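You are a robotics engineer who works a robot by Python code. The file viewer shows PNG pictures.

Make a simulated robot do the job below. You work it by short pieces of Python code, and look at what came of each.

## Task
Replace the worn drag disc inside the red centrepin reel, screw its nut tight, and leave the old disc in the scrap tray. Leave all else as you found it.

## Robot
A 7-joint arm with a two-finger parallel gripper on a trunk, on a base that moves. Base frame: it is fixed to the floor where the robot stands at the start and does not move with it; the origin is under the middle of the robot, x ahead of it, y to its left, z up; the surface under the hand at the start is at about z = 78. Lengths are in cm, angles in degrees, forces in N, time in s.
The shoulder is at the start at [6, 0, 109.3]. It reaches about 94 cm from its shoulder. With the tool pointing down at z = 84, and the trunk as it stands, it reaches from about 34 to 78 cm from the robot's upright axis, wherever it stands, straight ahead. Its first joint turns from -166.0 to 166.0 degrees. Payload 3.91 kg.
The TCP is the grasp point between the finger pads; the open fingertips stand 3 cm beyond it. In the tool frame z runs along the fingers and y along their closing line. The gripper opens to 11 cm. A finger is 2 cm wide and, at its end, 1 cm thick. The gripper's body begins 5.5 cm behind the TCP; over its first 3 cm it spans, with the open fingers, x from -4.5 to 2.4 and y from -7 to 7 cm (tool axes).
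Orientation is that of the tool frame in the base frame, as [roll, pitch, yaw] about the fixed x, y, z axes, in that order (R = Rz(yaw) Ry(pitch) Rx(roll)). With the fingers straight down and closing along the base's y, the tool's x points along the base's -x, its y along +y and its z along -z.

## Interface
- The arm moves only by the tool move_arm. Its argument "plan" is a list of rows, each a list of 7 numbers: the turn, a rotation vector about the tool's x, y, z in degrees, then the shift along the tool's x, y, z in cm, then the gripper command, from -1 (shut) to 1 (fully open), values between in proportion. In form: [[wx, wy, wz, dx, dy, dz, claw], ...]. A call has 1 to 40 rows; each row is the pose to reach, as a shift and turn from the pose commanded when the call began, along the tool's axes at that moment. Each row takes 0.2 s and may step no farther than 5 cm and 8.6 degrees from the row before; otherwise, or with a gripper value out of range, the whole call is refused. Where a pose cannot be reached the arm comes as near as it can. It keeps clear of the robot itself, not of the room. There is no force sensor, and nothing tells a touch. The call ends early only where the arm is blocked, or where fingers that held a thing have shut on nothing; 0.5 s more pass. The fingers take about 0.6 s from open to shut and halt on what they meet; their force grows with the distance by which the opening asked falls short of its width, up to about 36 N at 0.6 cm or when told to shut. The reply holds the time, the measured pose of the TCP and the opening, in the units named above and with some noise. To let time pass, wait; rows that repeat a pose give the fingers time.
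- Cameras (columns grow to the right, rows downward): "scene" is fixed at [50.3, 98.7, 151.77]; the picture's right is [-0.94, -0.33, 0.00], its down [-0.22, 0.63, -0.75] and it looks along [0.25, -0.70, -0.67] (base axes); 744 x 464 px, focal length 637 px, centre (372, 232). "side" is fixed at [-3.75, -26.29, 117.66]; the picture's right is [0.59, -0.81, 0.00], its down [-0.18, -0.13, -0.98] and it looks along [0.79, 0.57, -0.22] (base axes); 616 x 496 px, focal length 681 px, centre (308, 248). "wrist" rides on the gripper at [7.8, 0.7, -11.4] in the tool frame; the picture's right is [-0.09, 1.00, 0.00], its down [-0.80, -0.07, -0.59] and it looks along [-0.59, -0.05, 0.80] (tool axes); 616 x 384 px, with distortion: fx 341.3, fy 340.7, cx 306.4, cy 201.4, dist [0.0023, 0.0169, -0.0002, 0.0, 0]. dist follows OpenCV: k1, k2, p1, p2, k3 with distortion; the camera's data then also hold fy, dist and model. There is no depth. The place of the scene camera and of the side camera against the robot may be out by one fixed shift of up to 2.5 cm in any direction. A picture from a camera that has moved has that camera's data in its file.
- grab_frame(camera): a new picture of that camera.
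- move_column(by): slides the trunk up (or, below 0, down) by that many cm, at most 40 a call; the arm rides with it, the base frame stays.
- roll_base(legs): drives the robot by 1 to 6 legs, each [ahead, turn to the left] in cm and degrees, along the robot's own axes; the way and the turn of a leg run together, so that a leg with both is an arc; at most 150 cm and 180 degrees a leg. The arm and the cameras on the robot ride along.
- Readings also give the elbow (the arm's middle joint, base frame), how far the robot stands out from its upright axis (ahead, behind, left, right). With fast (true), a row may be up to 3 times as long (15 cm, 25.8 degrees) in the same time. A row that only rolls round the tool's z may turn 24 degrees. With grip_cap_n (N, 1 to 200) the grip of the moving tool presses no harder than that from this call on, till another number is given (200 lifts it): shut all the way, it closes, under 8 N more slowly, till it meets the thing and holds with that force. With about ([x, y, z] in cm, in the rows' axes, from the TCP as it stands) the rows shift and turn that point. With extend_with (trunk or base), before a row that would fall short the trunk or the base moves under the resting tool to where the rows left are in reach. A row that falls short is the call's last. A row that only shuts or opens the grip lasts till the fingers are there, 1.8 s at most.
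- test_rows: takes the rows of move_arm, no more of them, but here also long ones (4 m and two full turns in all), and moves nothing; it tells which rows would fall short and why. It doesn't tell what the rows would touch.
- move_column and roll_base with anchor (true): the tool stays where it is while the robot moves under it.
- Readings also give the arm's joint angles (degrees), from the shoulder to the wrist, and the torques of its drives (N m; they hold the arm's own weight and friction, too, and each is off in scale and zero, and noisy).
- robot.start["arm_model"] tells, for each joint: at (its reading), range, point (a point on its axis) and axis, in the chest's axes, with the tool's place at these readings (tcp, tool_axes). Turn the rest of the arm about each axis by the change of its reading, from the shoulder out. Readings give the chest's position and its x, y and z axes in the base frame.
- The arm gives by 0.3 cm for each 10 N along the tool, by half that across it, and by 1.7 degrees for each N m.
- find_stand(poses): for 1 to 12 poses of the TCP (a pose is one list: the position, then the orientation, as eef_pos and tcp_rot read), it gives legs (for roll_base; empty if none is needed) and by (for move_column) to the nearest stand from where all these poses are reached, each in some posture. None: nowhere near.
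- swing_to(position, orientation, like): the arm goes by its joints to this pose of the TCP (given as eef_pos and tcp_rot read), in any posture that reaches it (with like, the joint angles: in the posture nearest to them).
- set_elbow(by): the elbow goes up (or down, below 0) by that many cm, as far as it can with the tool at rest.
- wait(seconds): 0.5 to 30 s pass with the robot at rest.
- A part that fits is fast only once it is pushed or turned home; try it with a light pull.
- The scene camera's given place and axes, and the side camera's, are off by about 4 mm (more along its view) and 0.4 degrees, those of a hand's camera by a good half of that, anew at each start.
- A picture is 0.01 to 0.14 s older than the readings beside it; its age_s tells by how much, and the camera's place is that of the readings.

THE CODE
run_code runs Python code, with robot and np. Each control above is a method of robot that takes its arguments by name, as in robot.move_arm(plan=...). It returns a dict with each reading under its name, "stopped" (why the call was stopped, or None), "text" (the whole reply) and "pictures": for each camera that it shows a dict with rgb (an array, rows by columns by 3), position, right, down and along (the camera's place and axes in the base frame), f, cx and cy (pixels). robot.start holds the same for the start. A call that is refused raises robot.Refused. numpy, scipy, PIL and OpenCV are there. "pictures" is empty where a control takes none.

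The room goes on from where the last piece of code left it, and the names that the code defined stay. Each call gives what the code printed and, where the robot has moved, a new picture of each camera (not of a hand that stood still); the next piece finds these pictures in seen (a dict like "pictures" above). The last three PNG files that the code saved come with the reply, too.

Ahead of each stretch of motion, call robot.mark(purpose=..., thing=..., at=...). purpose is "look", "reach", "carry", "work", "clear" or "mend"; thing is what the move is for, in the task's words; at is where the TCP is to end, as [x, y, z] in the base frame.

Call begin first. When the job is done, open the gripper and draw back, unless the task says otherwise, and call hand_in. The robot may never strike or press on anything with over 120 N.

Request:
begin()

```text
The code runs in /workdir/runs/start0.
clock: 0.0
eef_pos: [46.76, -4.43, 96.97]
tcp_rot: [179.9, 0.0, 180.0]
finger_gap: 11.02
joint angles: [6.5, 20.9, 0.3, 122.5, -0.2, 36.6, -6.1]
joint torques: [-1.0, -13.82, 0.25, -5.11, -0.08, 0.11, 0.02]
elbow: [22.83, -1.64, 143.54]
trunk travel left (down, up): [-53.8, 7.2]
robot x, y, heading: [0.21, -0.18, 0.1]
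stands out: [51.8, 25.0, 26.7, 25.8]
chest position: [-0.04, -0.0, 109.21]
chest axes: [[1.0, 0.0, 0.0], [0.0, 1.0, -0.0001], [0.0, 0.0001, 1.0]]
at 0 s; pictures: scene, wrist, side
```

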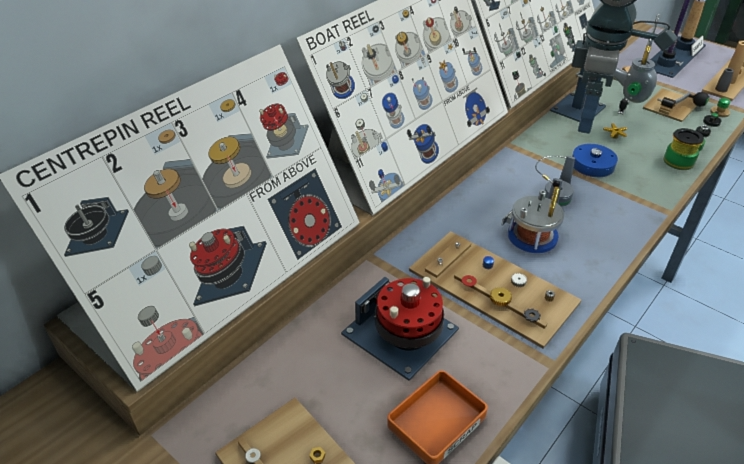

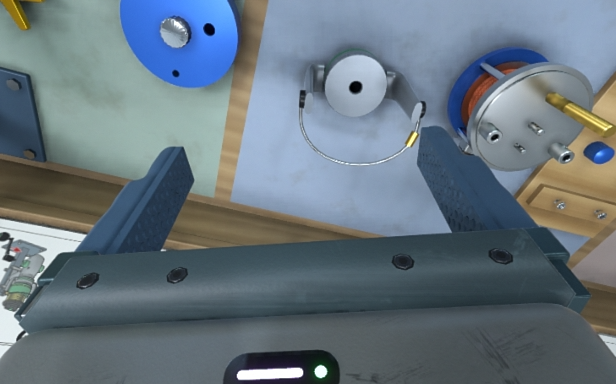

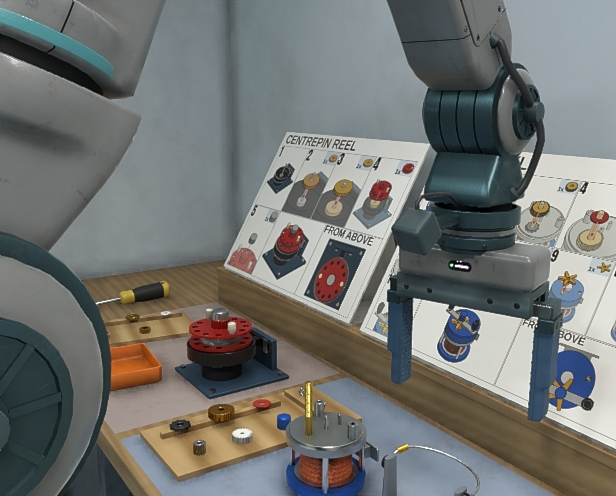

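```python
from PIL import Image
import cv2, json
st=robot.start
print(st.keys())
for k,v in st.items():
    if k not in('pictures','text'): print(k,v)
for c,p in st['pictures'].items():
    print(c,{k:v for k,v in p.items() if k!='rgb'})
def crop(p,box,s,name):
    rgb=p['rgb'] if isinstance(p,dict) else p
    im=Image.fromarray(rgb).crop(box); im=im.resize((int(im.width*s),int(im.height*s)),Image.LANCZOS); im.save(name)
P=st['pictures']
crop(P['scene'],(0,40,380,400),3.5,'a.png')
crop(P['scene'],(200,250,520,464),4,'b.png')
crop(P['side'],(80,260,320,420),5,'c.png')
```

```text
dict_keys(['stopped', 'text', 'clock', 'eef_pos', 'tcp_rot', 'finger_gap', 'joint angles', 'joint torques', 'elbow', 'trunk travel left (down, up)', 'robot x, y, heading', 'stands out', 'chest position', 'chest axes', 'pictures', 'arm_model'])
stopped None
clock 0.0
eef_pos [46.76, -4.43, 96.97]
tcp_rot [179.9, 0.0, 180.0]
finger_gap 11.02
joint angles [6.5, 20.9, 0.3, 122.5, -0.2, 36.6, -6.1]
joint torques [-1.0, -13.82, 0.25, -5.11, -0.08, 0.11, 0.02]
elbow [22.83, -1.64, 143.54]
trunk travel left (down, up) [-53.8, 7.2]
robot x, y, heading [0.21, -0.18, 0.1]
stands out [51.8, 25.0, 26.7, 25.8]
chest position [-0.04, -0.0, 109.21]
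chest axes [[1.0, 0.0, 0.0], [0.0, 1.0, -0.0001], [0.0, 0.0001, 1.0]]
arm_model {'at': [6.53, 20.87, 0.27, 122.52, -0.18, 36.61, -6.14], 'range': [[-164.0, 164.0], [-84.0, 118.0], [-147.0, 147.0], [2.0, 147.0], [-164.0, 164.0], [-115.0, 115.0], [-172.0, 172.0]], 'point': [[6.0, -0.01, -15.99], [5.99, -0.01, 0.01], [10.03, -0.47, 10.66], [22.95, -1.93, 34.17], [32.61, -2.98, 27.43], [46.72, -4.5, 8.33], [46.73, -4.5, 1.33]], 'axis': [[0.0, 0.0001, -1.0], [0.1137, 0.9935, 0.0001], [0.3539, -0.0405, 0.9344], [0.1093, 0.994, 0.0017], [0.5931, -0.0638, -0.8026], [0.1069, 0.9943, -0.0001], [0.0001, -0.0001, -1.0]], 'slides': [False, False, False, False, False, False, False], 'tcp': [46.73, -4.5, -12.17], 'tool_axes': [[-1.0, -0.0001, -0.0001], [-0.0001, 1.0, -0.0001], [0.0001, -0.0001, -1.0]]}
scene {'position': array([ 50.3 ,  98.7 , 151.77]), 'right': array([-0.9427, -0.3336,  0.    ]), 'down': array([-0.2219,  0.627 , -0.7467]), 'along': array([ 0.2491, -0.7039, -0.6652]), 'f': 637.4, 'cx': 372.0, 'cy': 232.0, 'age_s': 0.079}
wrist {'position': array([ 39.1 ,  -3.77, 108.26]), 'right': array([8.750e-02, 9.961e-01, 1.000e-04]), 'down': array([ 0.8009, -0.0704,  0.5946]), 'along': array([ 0.5924, -0.052 , -0.804 ]), 'f': 341.3, 'cx': 306.4, 'cy': 201.4, 'fy': 340.7, 'dist': array([ 0.0023,  0.0169, -0.0002,  0.    ,  0.    ]), 'model': 'radial', 'age_s': 0.028}
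side {'position': array([ -3.75, -26.29, 117.66]), 'right': array([ 0.589 , -0.8081,  0.    ]), 'down': array([-0.1772, -0.1292, -0.9757]), 'along': array([ 0.7884,  0.5747, -0.2193]), 'f': 681.4, 'cx': 308.0, 'cy': 248.0, 'age_s': 0.095}
at 0 s; pictures: a.png, b.png, c.png
```

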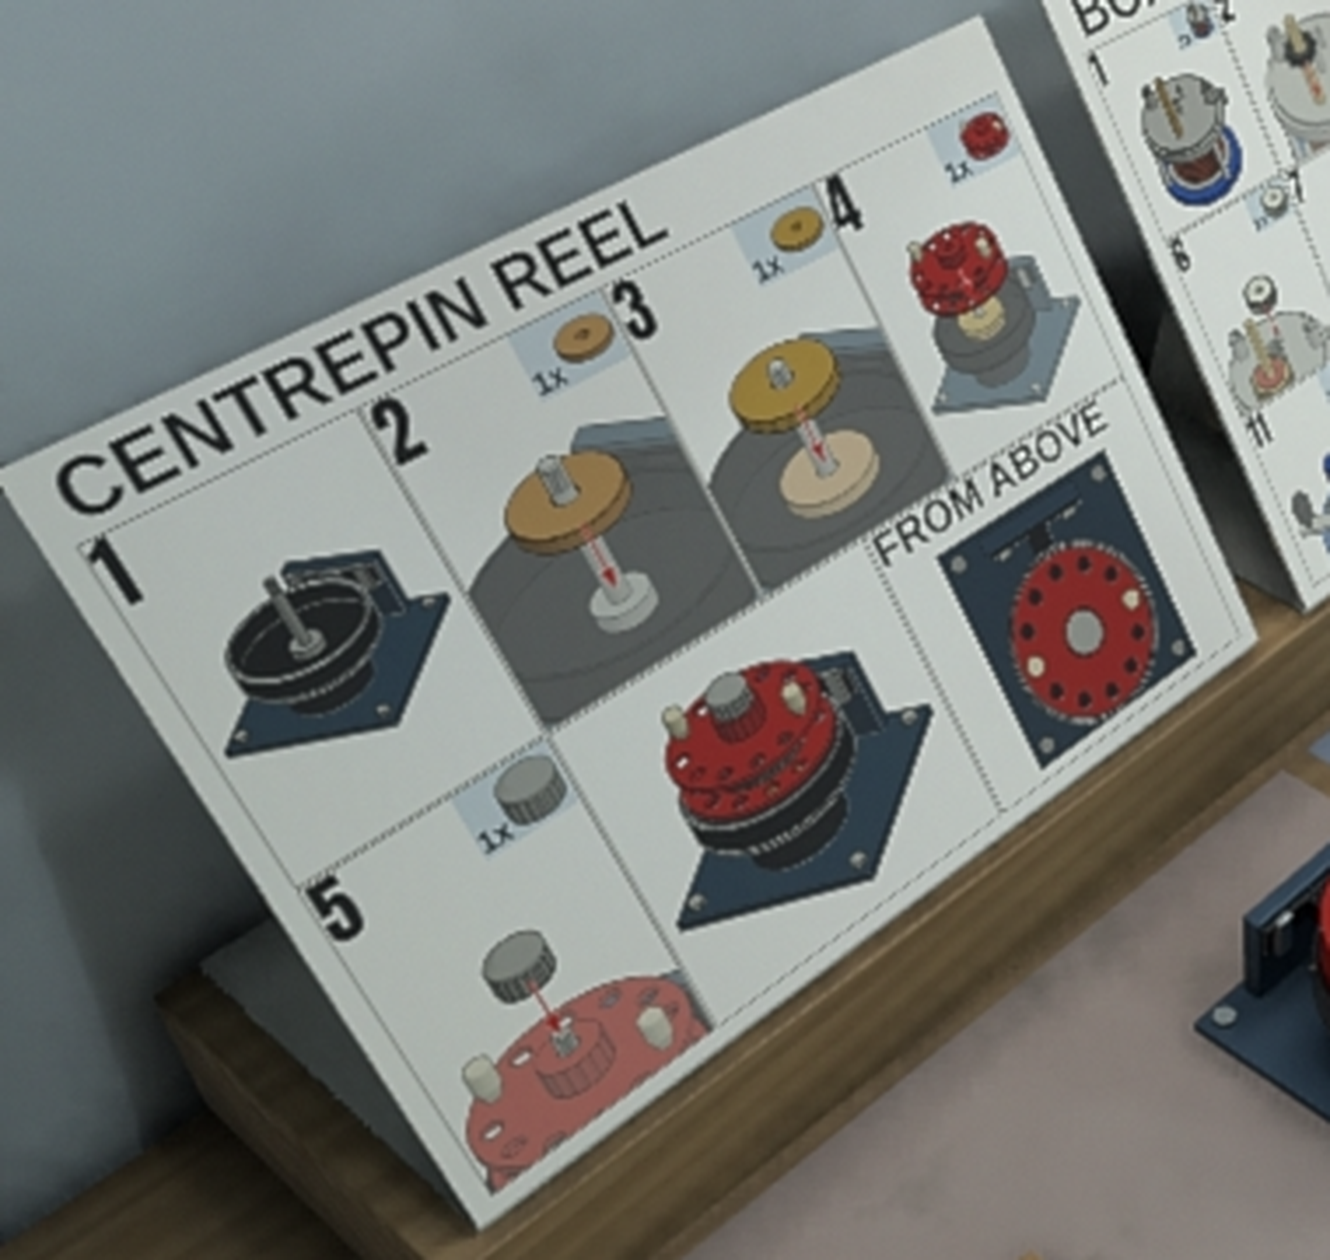

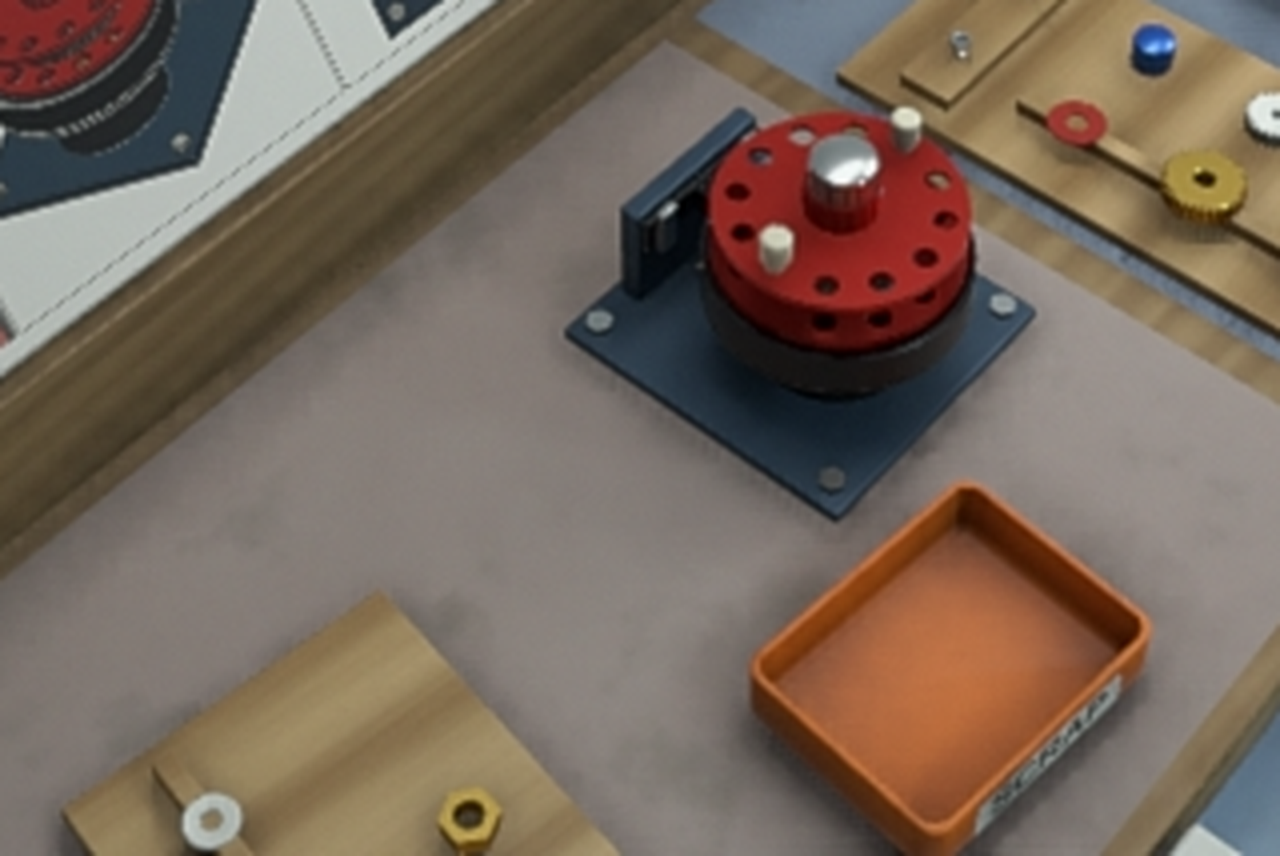

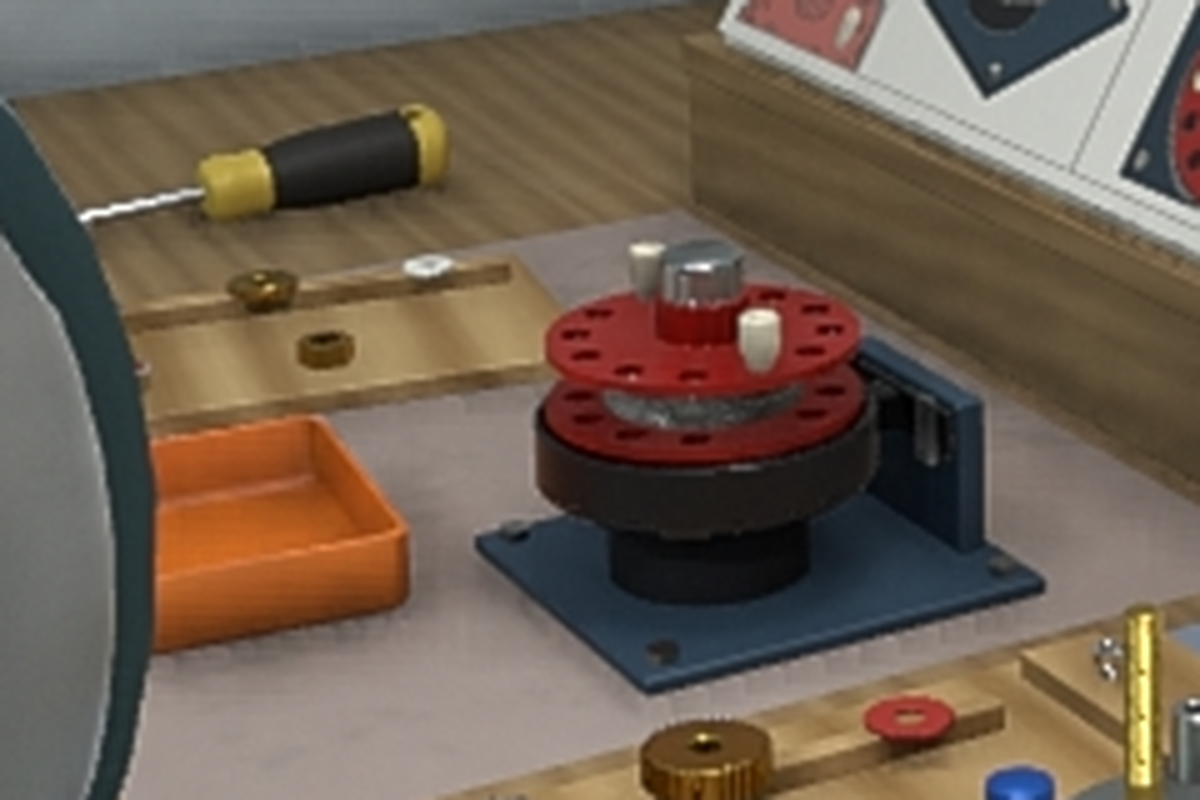

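```python
from scipy.spatial.transform import Rotation as Rot
def ray(p,u,v):
    if 'dist' in p:
        K=np.array([[p['f'],0,p['cx']],[0,p['fy'],p['cy']],[0,0,1]])
        x,y=cv2.undistortPoints(np.array([[[u,v]]],float),K,np.array(p['dist'],float))[0,0]
    else: x,y=(u-p['cx'])/p['f'],(v-p['cy'])/p['f']
    d=np.array(p['along'])+x*np.array(p['right'])+y*np.array(p['down'])
    return np.array(p['position'],float),d/np.linalg.norm(d)
def onz(p,u,v,z):
    o,d=ray(p,u,v); return o+d*(z-o[2])/d[2]
def tri(obs):
    A=np.zeros((3,3));b=np.zeros(3);R=[]
    for p,u,v in obs:
        o,d=ray(p,u,v);M=np.eye(3)-np.outer(d,d);A+=M;b+=M@o;R.append((M,o))
    x=np.linalg.solve(A,b);return x,[round(float(np.linalg.norm(M@(x-o))),2) for M,o in R]
def proj(p,X):
    X=np.atleast_2d(np.array(X,float))-p['position']
    x=X@p['right']/(X@p['along']);y=X@p['down']/(X@p['along'])
    if 'dist' in p:
        k1,k2,p1,p2,k3=p['dist'];r2=x*x+y*y;g=1+k1*r2+k2*r2**2+k3*r2**3
        x,y=x*g+2*p1*x*y+p2*(r2+2*x*x),y*g+p1*(r2+2*y*y)+2*p2*x*y
    return np.stack([p['cx']+p['f']*x,p['cy']+p.get('fy',p['f'])*y],-1).squeeze()
np.set_printoptions(precision=2,suppress=True)
S,D,W=P['scene'],P['side'],P['wrist']
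sb=lambda u,v:(S,200+u/4,250+v/4)
sc=lambda u,v:(D,80+u/5,260+v/5)
for n,a,b in [('nut top',(843,160),(703,252)),('knobA',(906,118),(760,316)),('knobB',(776,237),(647,247)),('plate c1',(1035,312),(648,686)),('plate c2',(838,513),(476,541)),('white washer',(212,820),(428,264)),('hex',(469,815),(326,338)),('red washer',(1076,122),(909,716)),('brass gear',(1204,178),(706,742)),('tray corner',(965,484),(403,530)),('tray corner2',(755,668),(315,418))]:
    print(n,*tri([sb(*a),sc(*b)]))
for n,a in [('tray c',(1150,625)),('tray d',(935,830))]: print(n,onz(*sb(*a),81))
for n,a in [('board c',(380,592)),('board d',(65,810)),('ledge',(0,580)),('ledge',(690,0)),('mat corner',(665,42)),('table edge',(1190,825)),('edge',(1280,715)),('plate',(567,333))]: print(n,onz(*sb(*a),78))
print(onz(S,744,130,78),onz(S,556,378,78))
```

```text
nut top [65.42 39.84 87.05] [0.04, 0.04]
knobA [64.07 36.38 86.18] [0.07, 0.07]
knobB [66.68 43.32 86.24] [0.08, 0.08]
plate c1 [58.63 35.87 77.09] [0.07, 0.07]
plate c2 [62.9  47.13 77.18] [0.15, 0.15]
white washer [77.67 65.4  78.56] [0.1, 0.1]
hex [70.29 62.48 78.37] [0.08, 0.08]
red washer [59.25 27.   78.46] [0.08, 0.08]
brass gear [53.82 29.08 79.27] [0.09, 0.09]
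tray corner [58.86 45.84 79.16] [0.07, 0.07]
tray corner2 [63.43 55.04 79.16] [0.04, 0.04]
tray c [51.73 50.43 81.  ]
tray d [56.34 59.53 81.  ]
board c [76.49 55.77 78.  ]
board d [82.47 66.31 78.  ]
ledge [88.79 59.62 78.  ]
ledge [76.32 24.91 78.  ]
mat corner [76.45 27.65 78.  ]
table edge [49.14 55.05 78.  ]
edge [47.15 50.29 78.  ]
plate [74.64 43.32 78.  ]
[ 14.4  -36.34  78.  ] [43.78 40.78 78.  ]
at 0 s; pictures: none, as the robot has not moved
```

```python
crop(S,(420,120,640,300),5,'a.png')
crop(D,(260,370,500,496),5,'b.png')
crop(W,(280,20,616,240),4,'c.png')
print(tri([(S,557,182),(D,308,383)]))
print('leg',onz(S,668,280,-1))
print(robot.find_stand(poses=[[65.4,39.8,88,180,0,160],[77,66,82,180,0,160],[57,52,86,180,0,160]]))
```

```text
(array([49.2 , 11.78, 89.21]), [0.57, 0.57])
leg [  6.81 -73.16  -1.  ]
{'stopped': None, 'text': 'legs: [[0.0, 59.0], [43.73, 0.0], [0.0, -59.0]]\nby: 0.0', 'legs': [[0.0, 59.0], [43.73, 0.0], [0.0, -59.0]], 'by': 0.0, 'pictures': {}}
at 0 s; pictures: scene, wrist, side, a.png, b.png, c.png
```

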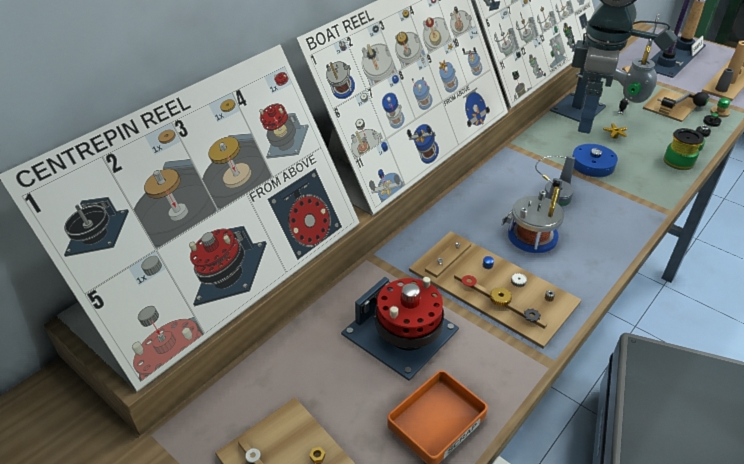

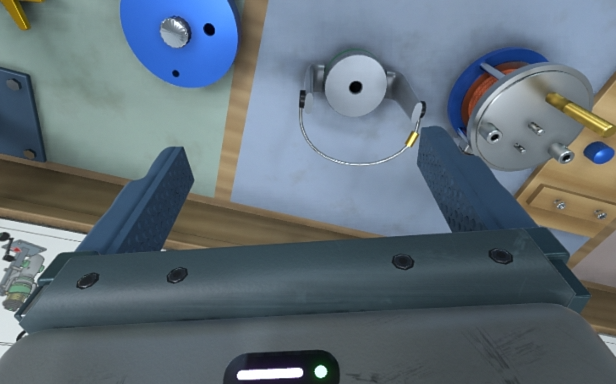

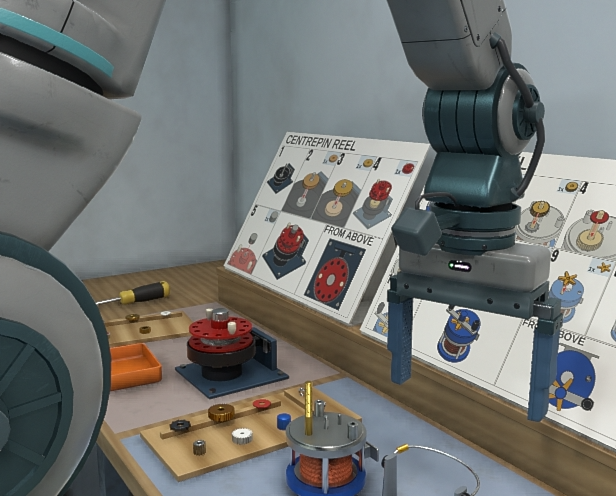

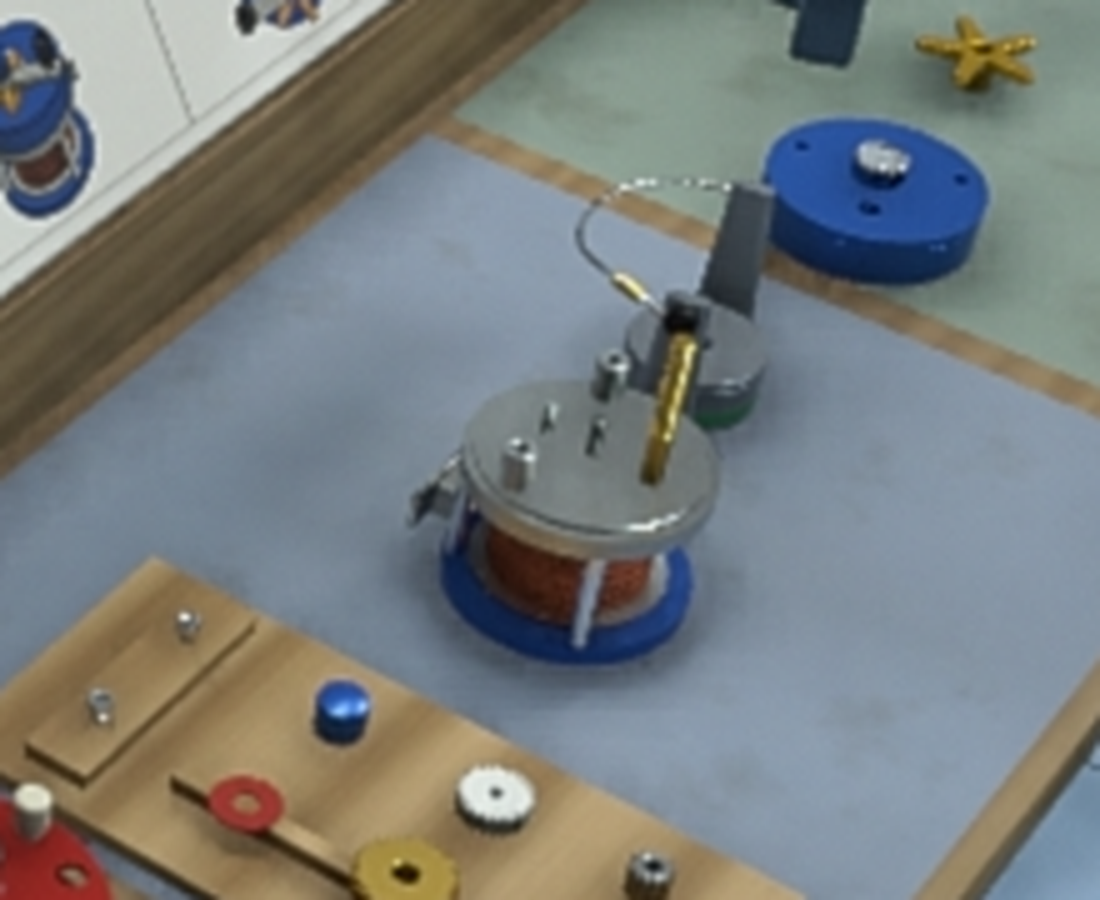

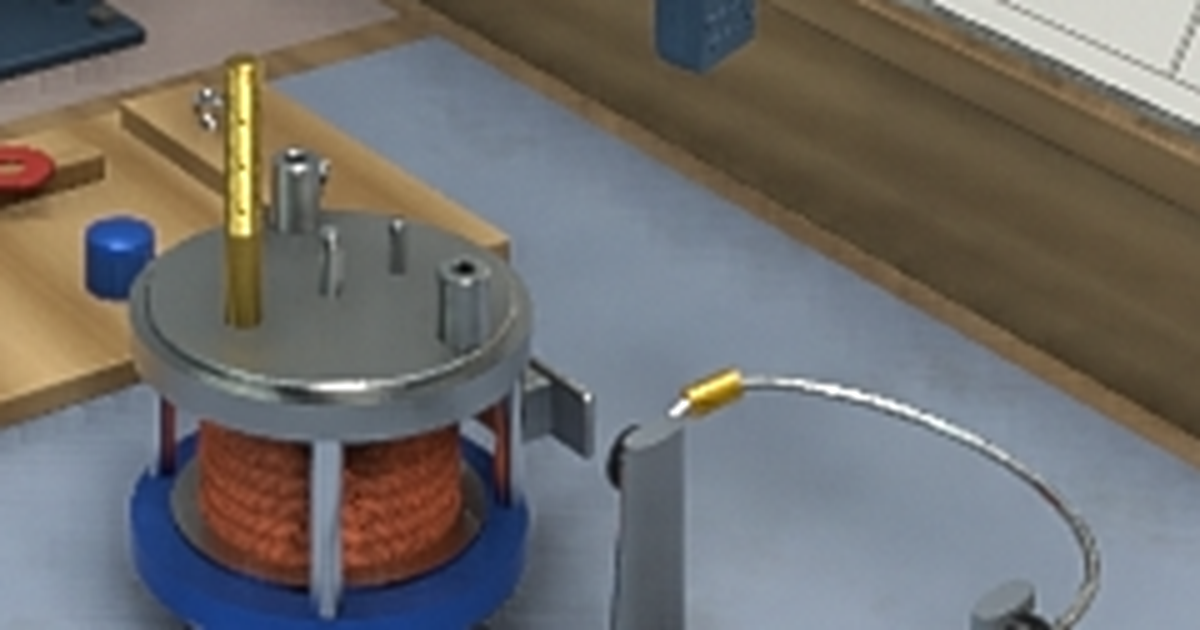

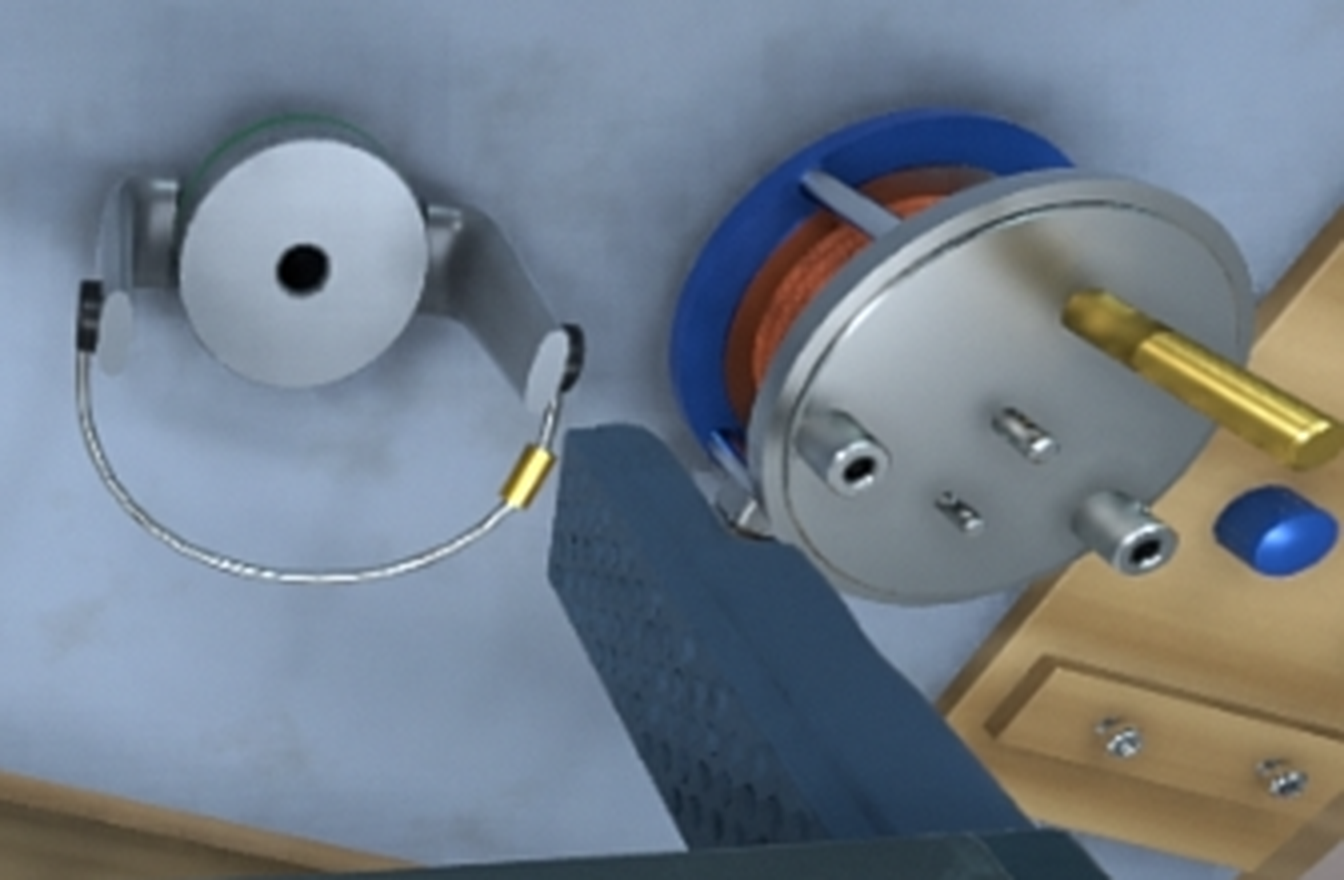

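```python
a_=lambda u,v:(S,420+u/5,120+v/5)
b_=lambda u,v:(D,260+u/5,370+v/5)
c_=lambda u,v:(W,280+u/4,20+v/4)
cal=[('post1',(613,358),(463,268),(858,467)),('post2',(521,446),(297,157),(1145,549)),('shaft',(686,338),(243,60),(1312,440)),('cap',(343,697),(120,230),(1292,540)),('screw',(100,698),(207,98),(1288,780))]
A=np.zeros((3,3));b=np.zeros(3)
for n,a,bb,c in cal:
    X,e=tri([a_(*a),b_(*bb)]);o,d=ray(*c_(*c));M=np.eye(3)-np.outer(d,d)
    print(n,X,e,M@(o-X),d)
for y in(-6,6):
    X=np.array([46.76,-4.45+y,94]);print(X,proj(S,X),proj(D,X))
print(tri([a_(823,62),b_(705,52)]))
```

```text
post1 [51.42  8.13 84.5 ] [0.09, 0.09] [0.05 0.97 0.57] [ 0.42  0.44 -0.79]
post2 [53.62 13.9  84.52] [0.07, 0.07] [0.01 0.89 0.72] [ 0.44  0.56 -0.7 ]
shaft [49.27 12.18 88.85] [0.11, 0.11] [-0.03  0.82  0.72] [ 0.37  0.62 -0.69]
cap [57.24 21.76 79.  ] [0.08, 0.08] [-0.04  0.77  0.68] [ 0.42  0.61 -0.67]
screw [64.68 24.58 79.06] [0.12, 0.12] [-0.08  0.79  0.74] [ 0.53  0.61 -0.59]
[ 46.76 -10.45  94.  ] [593.52  95.39] [521.43 400.21]
[46.76  1.55 94.  ] [587.09 129.76] [389.   365.69]
(array([47.01,  0.45, 92.77]), [0.02, 0.02])
at 0 s; pictures: none, as the robot has not moved
```

```python
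crop(S,(470,300,744,464),4.5,'a.png')
for z in (0,20,40,60,72): 
    X=onz(S,502,458,z); print(z,X,'n',X[0]*.935-X[1]*.355,'t',X[0]*.355+X[1]*.935)
for z in (15,20,25,30): print(z,onz(S,622,337,z),onz(S,604,462,z),onz(S,743,362,z))
print(robot.start['text'])
```

```text
0 [46.73  9.    0.  ] n 40.50205166460656 t 25.005947629071876
20 [47.2  20.82 20.  ] n 36.74504413154909 t 36.22490425698625
40 [47.67 32.64 40.  ] n 32.98803659849163 t 47.4438608849006
60 [48.14 44.46 60.  ] n 29.23102906543417 t 58.66281751281497
72 [48.43 51.55 72.  ] n 26.976824545599694 t 65.39419148956358
15 [ 23.02 -28.22  15.  ] [24.82 11.03 15.  ] [ -7.4  -30.16  15.  ]
20 [ 24.02 -23.58  20.  ] [25.76 14.24 20.  ] [ -5.29 -25.45  20.  ]
25 [ 25.02 -18.94  25.  ] [26.69 17.44 25.  ] [ -3.18 -20.74  25.  ]
30 [ 26.01 -14.3   30.  ] [27.62 20.65 30.  ] [ -1.07 -16.02  30.  ]
clock: 0.0
eef_pos: [46.76, -4.43, 96.97]
tcp_rot: [179.9, 0.0, 180.0]
finger_gap: 11.02
joint angles: [6.5, 20.9, 0.3, 122.5, -0.2, 36.6, -6.1]
joint torques: [-1.0, -13.82, 0.25, -5.11, -0.08, 0.11, 0.02]
elbow: [22.83, -1.64, 143.54]
trunk travel left (down, up): [-53.8, 7.2]
robot x, y, heading: [0.21, -0.18, 0.1]
stands out: [51.8, 25.0, 26.7, 25.8]
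chest position: [-0.04, -0.0, 109.21]
chest axes: [[1.0, 0.0, 0.0], [0.0, 1.0, -0.0001], [0.0, 0.0001, 1.0]]
at 0 s; pictures: a.png
```

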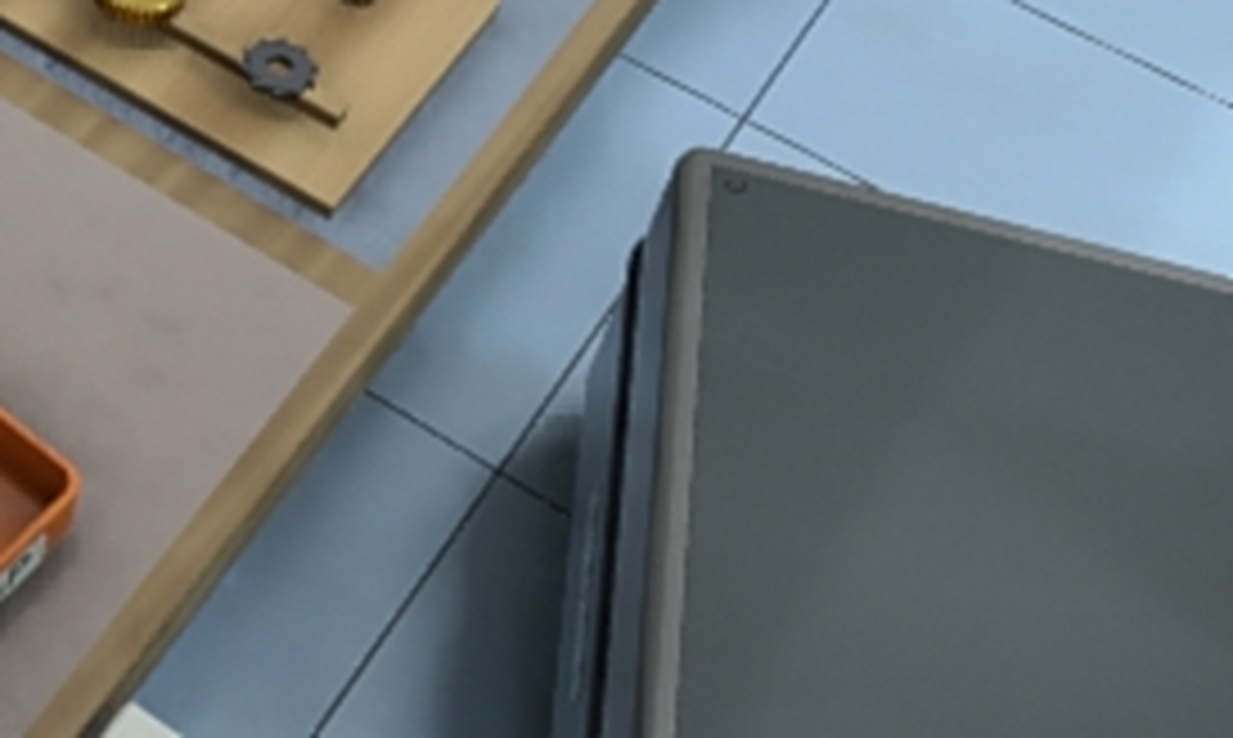

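```python
SH=np.array([-0.15,0.75,1.0])
def show(r):
    print({k:r[k] for k in ('stopped','clock','eef_pos','tcp_rot','finger_gap','joint angles','joint torques','robot x, y, heading','chest position') if k in r})
robot.mark(purpose='reach',thing='nut of the red centrepin reel',at=[59.2,42,97])
r=robot.roll_base(legs=[[0,75]],anchor=True);print(r['text'])
if r['stopped'] is None and np.linalg.norm(np.array(r['eef_pos'])-[46.76,-4.43,96.97])<1.5:
    r=robot.roll_base(legs=[[48,0]]);print(r['text'])
```

```text
clock: 11.0
eef_pos: [46.54, -5.51, 97.08]
tcp_rot: [179.8, 0.0, 179.2]
finger_gap: 11.02
joint angles: [68.0, 28.9, -25.0, 112.1, 17.8, 42.8, -28.7]
joint torques: [-0.66, -15.49, -2.67, -5.55, -0.06, 0.0, -0.05]
elbow: [23.14, 6.15, 141.12]
trunk travel left (down, up): [-53.8, 7.2]
robot x, y, heading: [-0.07, 0.01, 73.8]
stands out: [25.7, 25.7, 26.7, 51.8]
chest position: [-0.05, -0.03, 109.21]
chest axes: [[0.278, 0.9606, 0.0002], [-0.9606, 0.278, 0.0001], [0.0, -0.0002, 1.0]]
clock: 14.1
eef_pos: [60.29, 41.57, 97.01]
tcp_rot: [179.8, 0.0, 179.1]
finger_gap: 11.02
joint angles: [67.9, 28.9, -25.0, 112.1, 17.8, 42.8, -28.7]
joint torques: [-1.06, -15.97, -2.39, -5.29, -0.01, 0.1, 0.02]
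elbow: [36.48, 53.07, 140.97]
trunk travel left (down, up): [-53.8, 7.2]
robot x, y, heading: [13.88, 46.89, 73.9]
stands out: [25.9, 25.8, 26.7, 51.8]
chest position: [13.66, 47.06, 109.19]
chest axes: [[0.2788, 0.9603, -0.0002], [-0.9603, 0.2788, 0.0001], [0.0002, 0.0002, 1.0]]
at 14 s; pictures: scene, wrist, side
```

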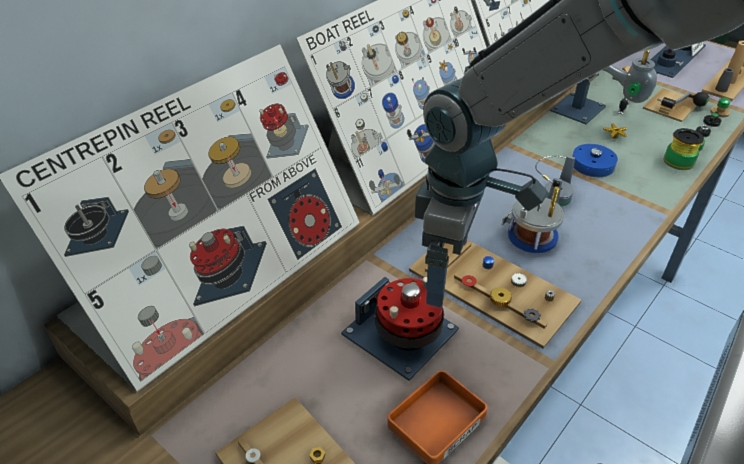

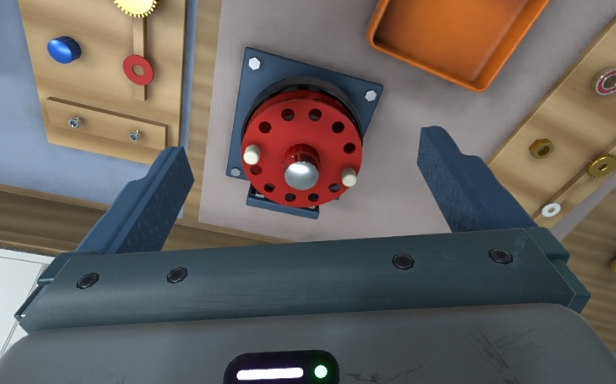

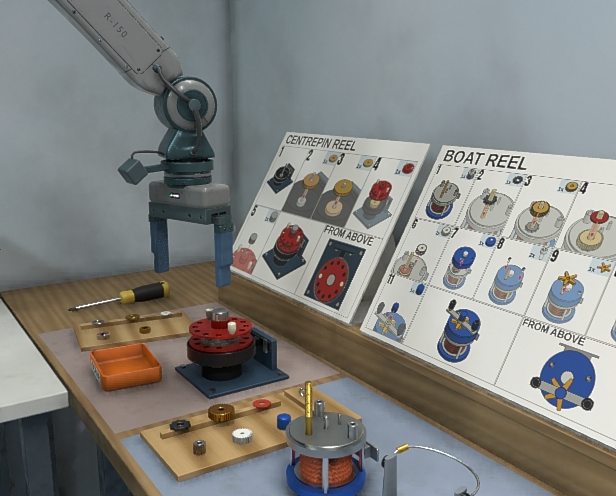

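```python
def avg(cam,n=6):
    ps=[robot.grab_frame(camera=cam)['pictures'][cam] for _ in range(n)]
    p=dict(ps[-1])
    p['rgb']=np.clip(np.mean([q['rgb'].astype(float) for q in ps],0)+.5,0,255).astype(np.uint8)
    for k in('position','right','down','along'): p[k]=np.mean([q[k] for q in ps],0)
    p['sd']=np.std([q['position'] for q in ps],0)
    return p
g=robot.grab_frame(camera='wrist');print(g.keys(),g['text'])
W1=avg('wrist');D1=avg('side');S1=avg('scene')
print(W1['position'],W1['sd'])
crop(D1,(55,270,215,400),8,'a.png')
crop(W1,(470,20,616,280),5,'b.png')
crop(W1,(210,35,400,230),6,'c.png')
```

```text
dict_keys(['stopped', 'text', 'taken', 'pictures']) taken
[ 52.58  42.05 108.36] [0. 0. 0.]
at 14 s; pictures: a.png, b.png, c.png
```

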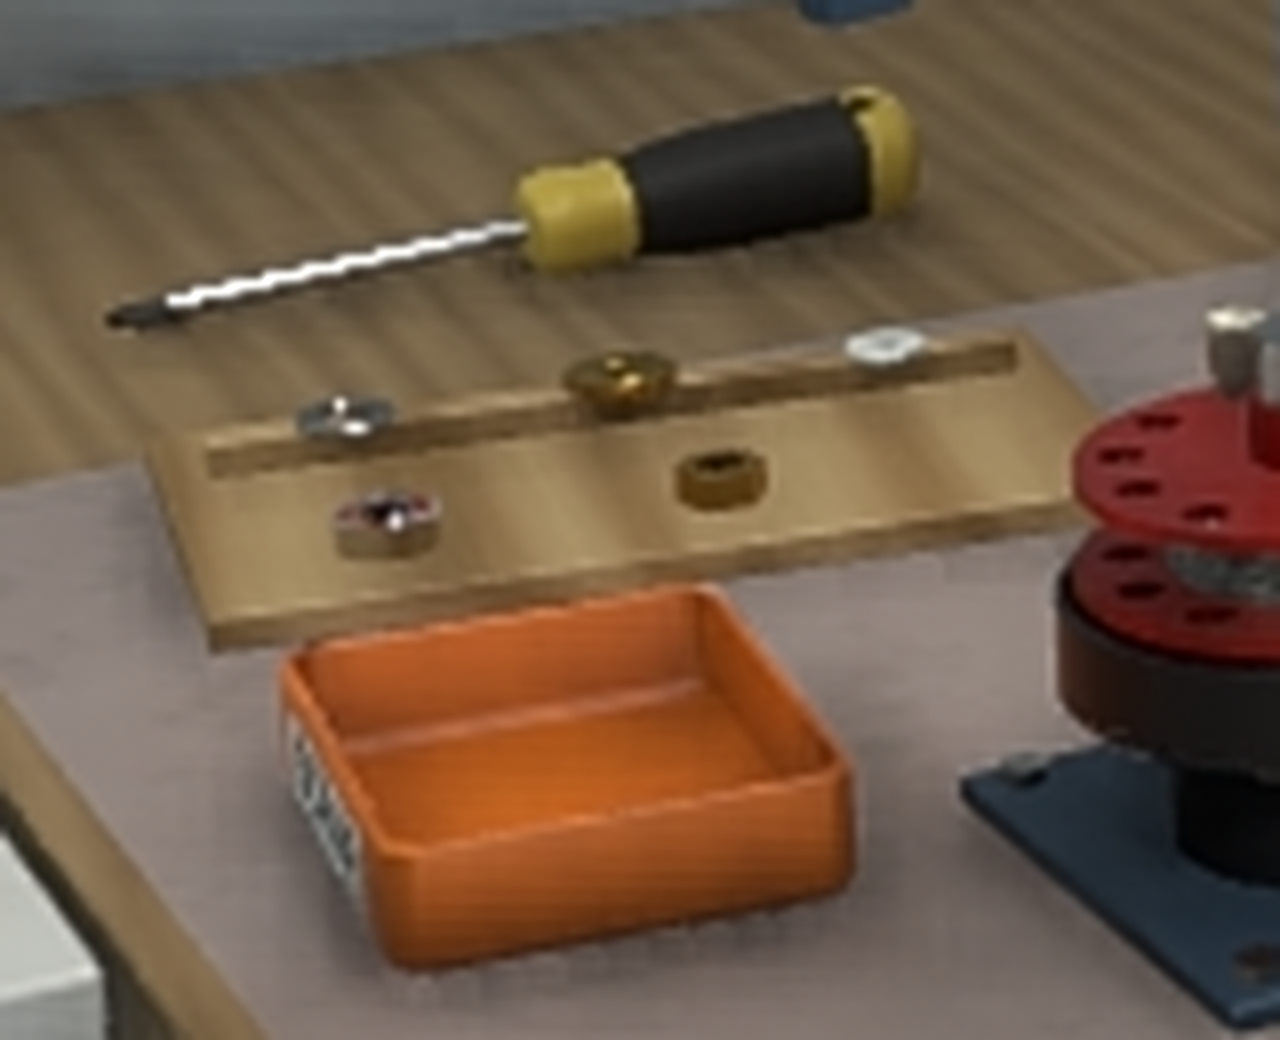

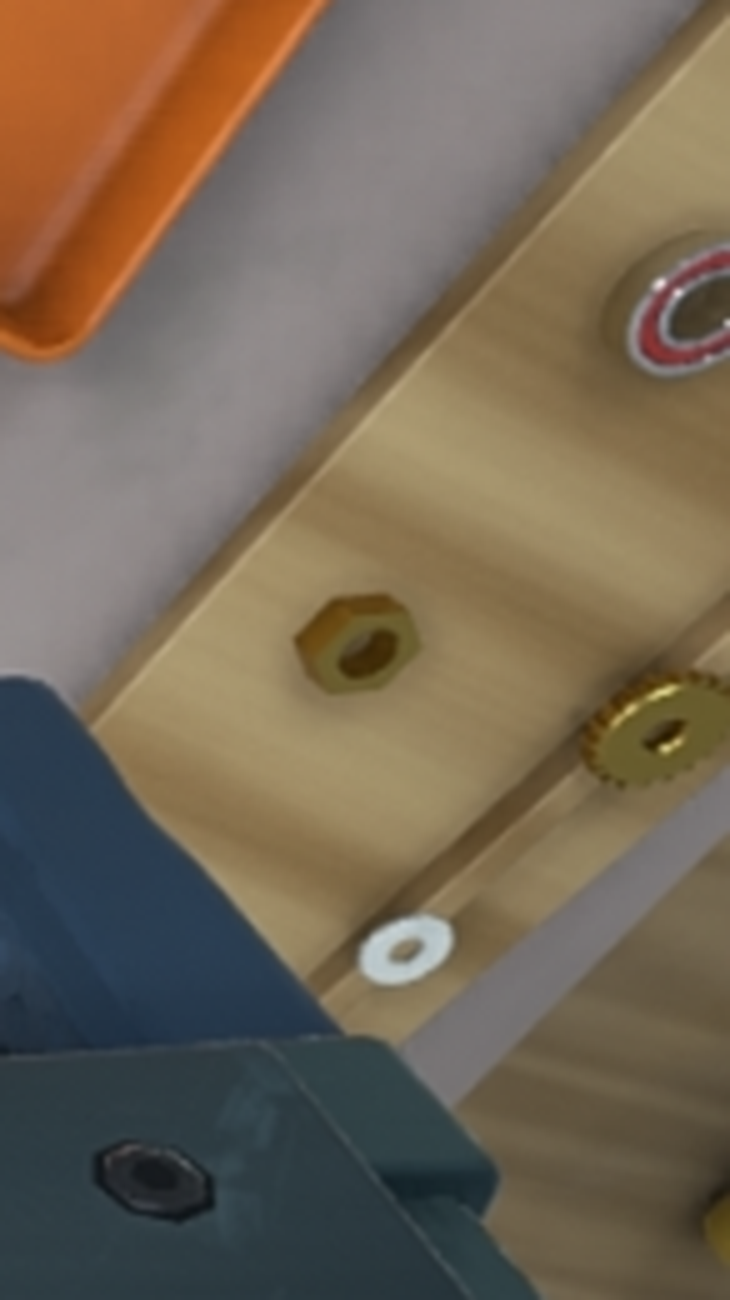

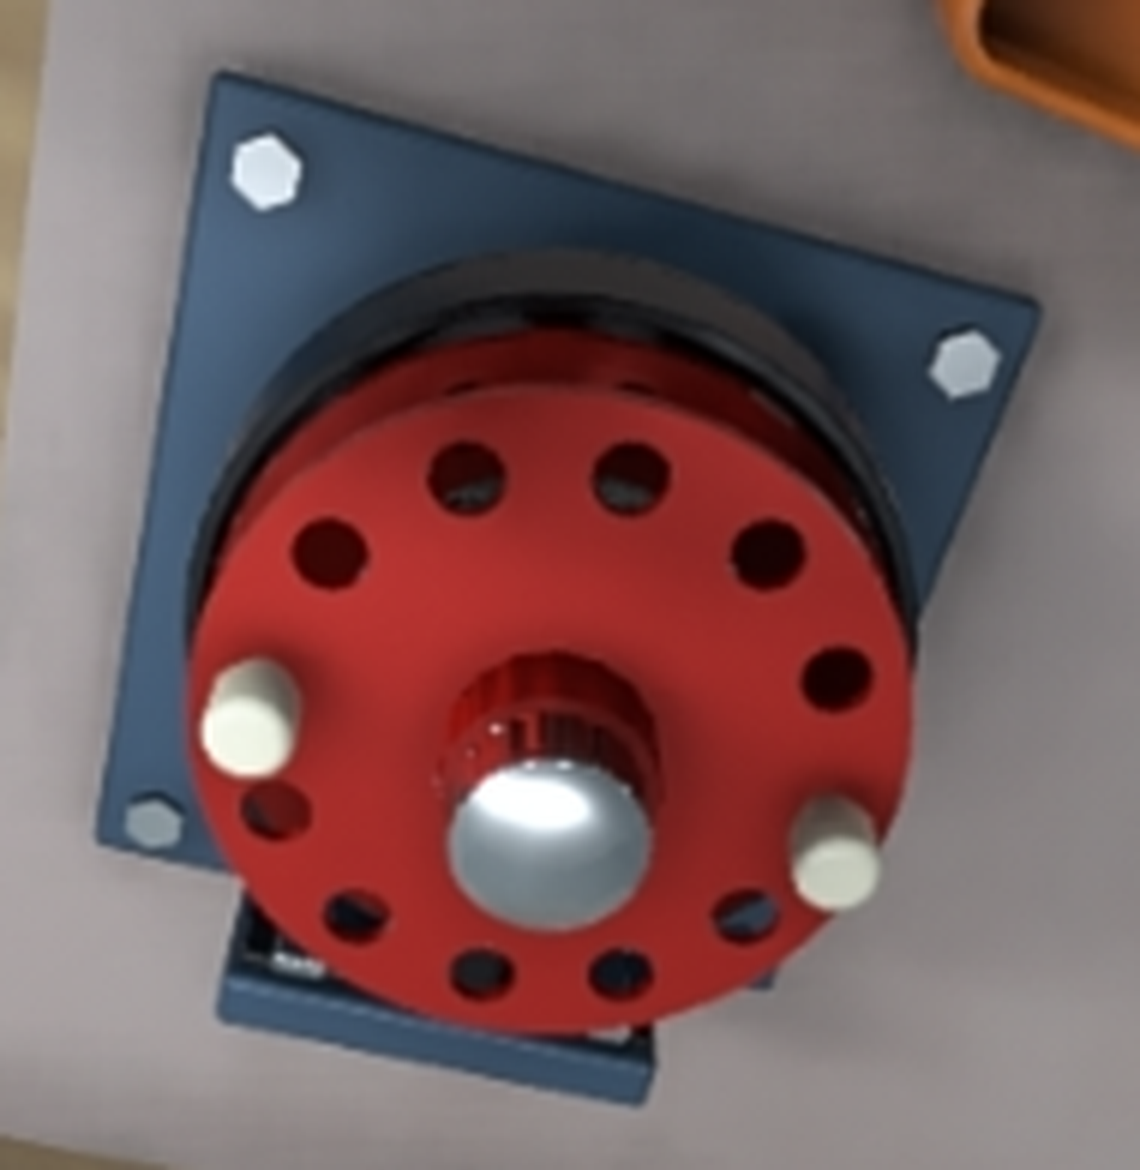

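```python
S1=avg('scene',12);D1=avg('side',12)
crop(S1,(560,10,744,190),7,'a.png')
crop(D1,(0,240,240,496),5,'b.png')
crop(D1,(215,125,616,420),3.5,'c.png')
```

```text
at 14 s; pictures: a.png, b.png, c.png
```

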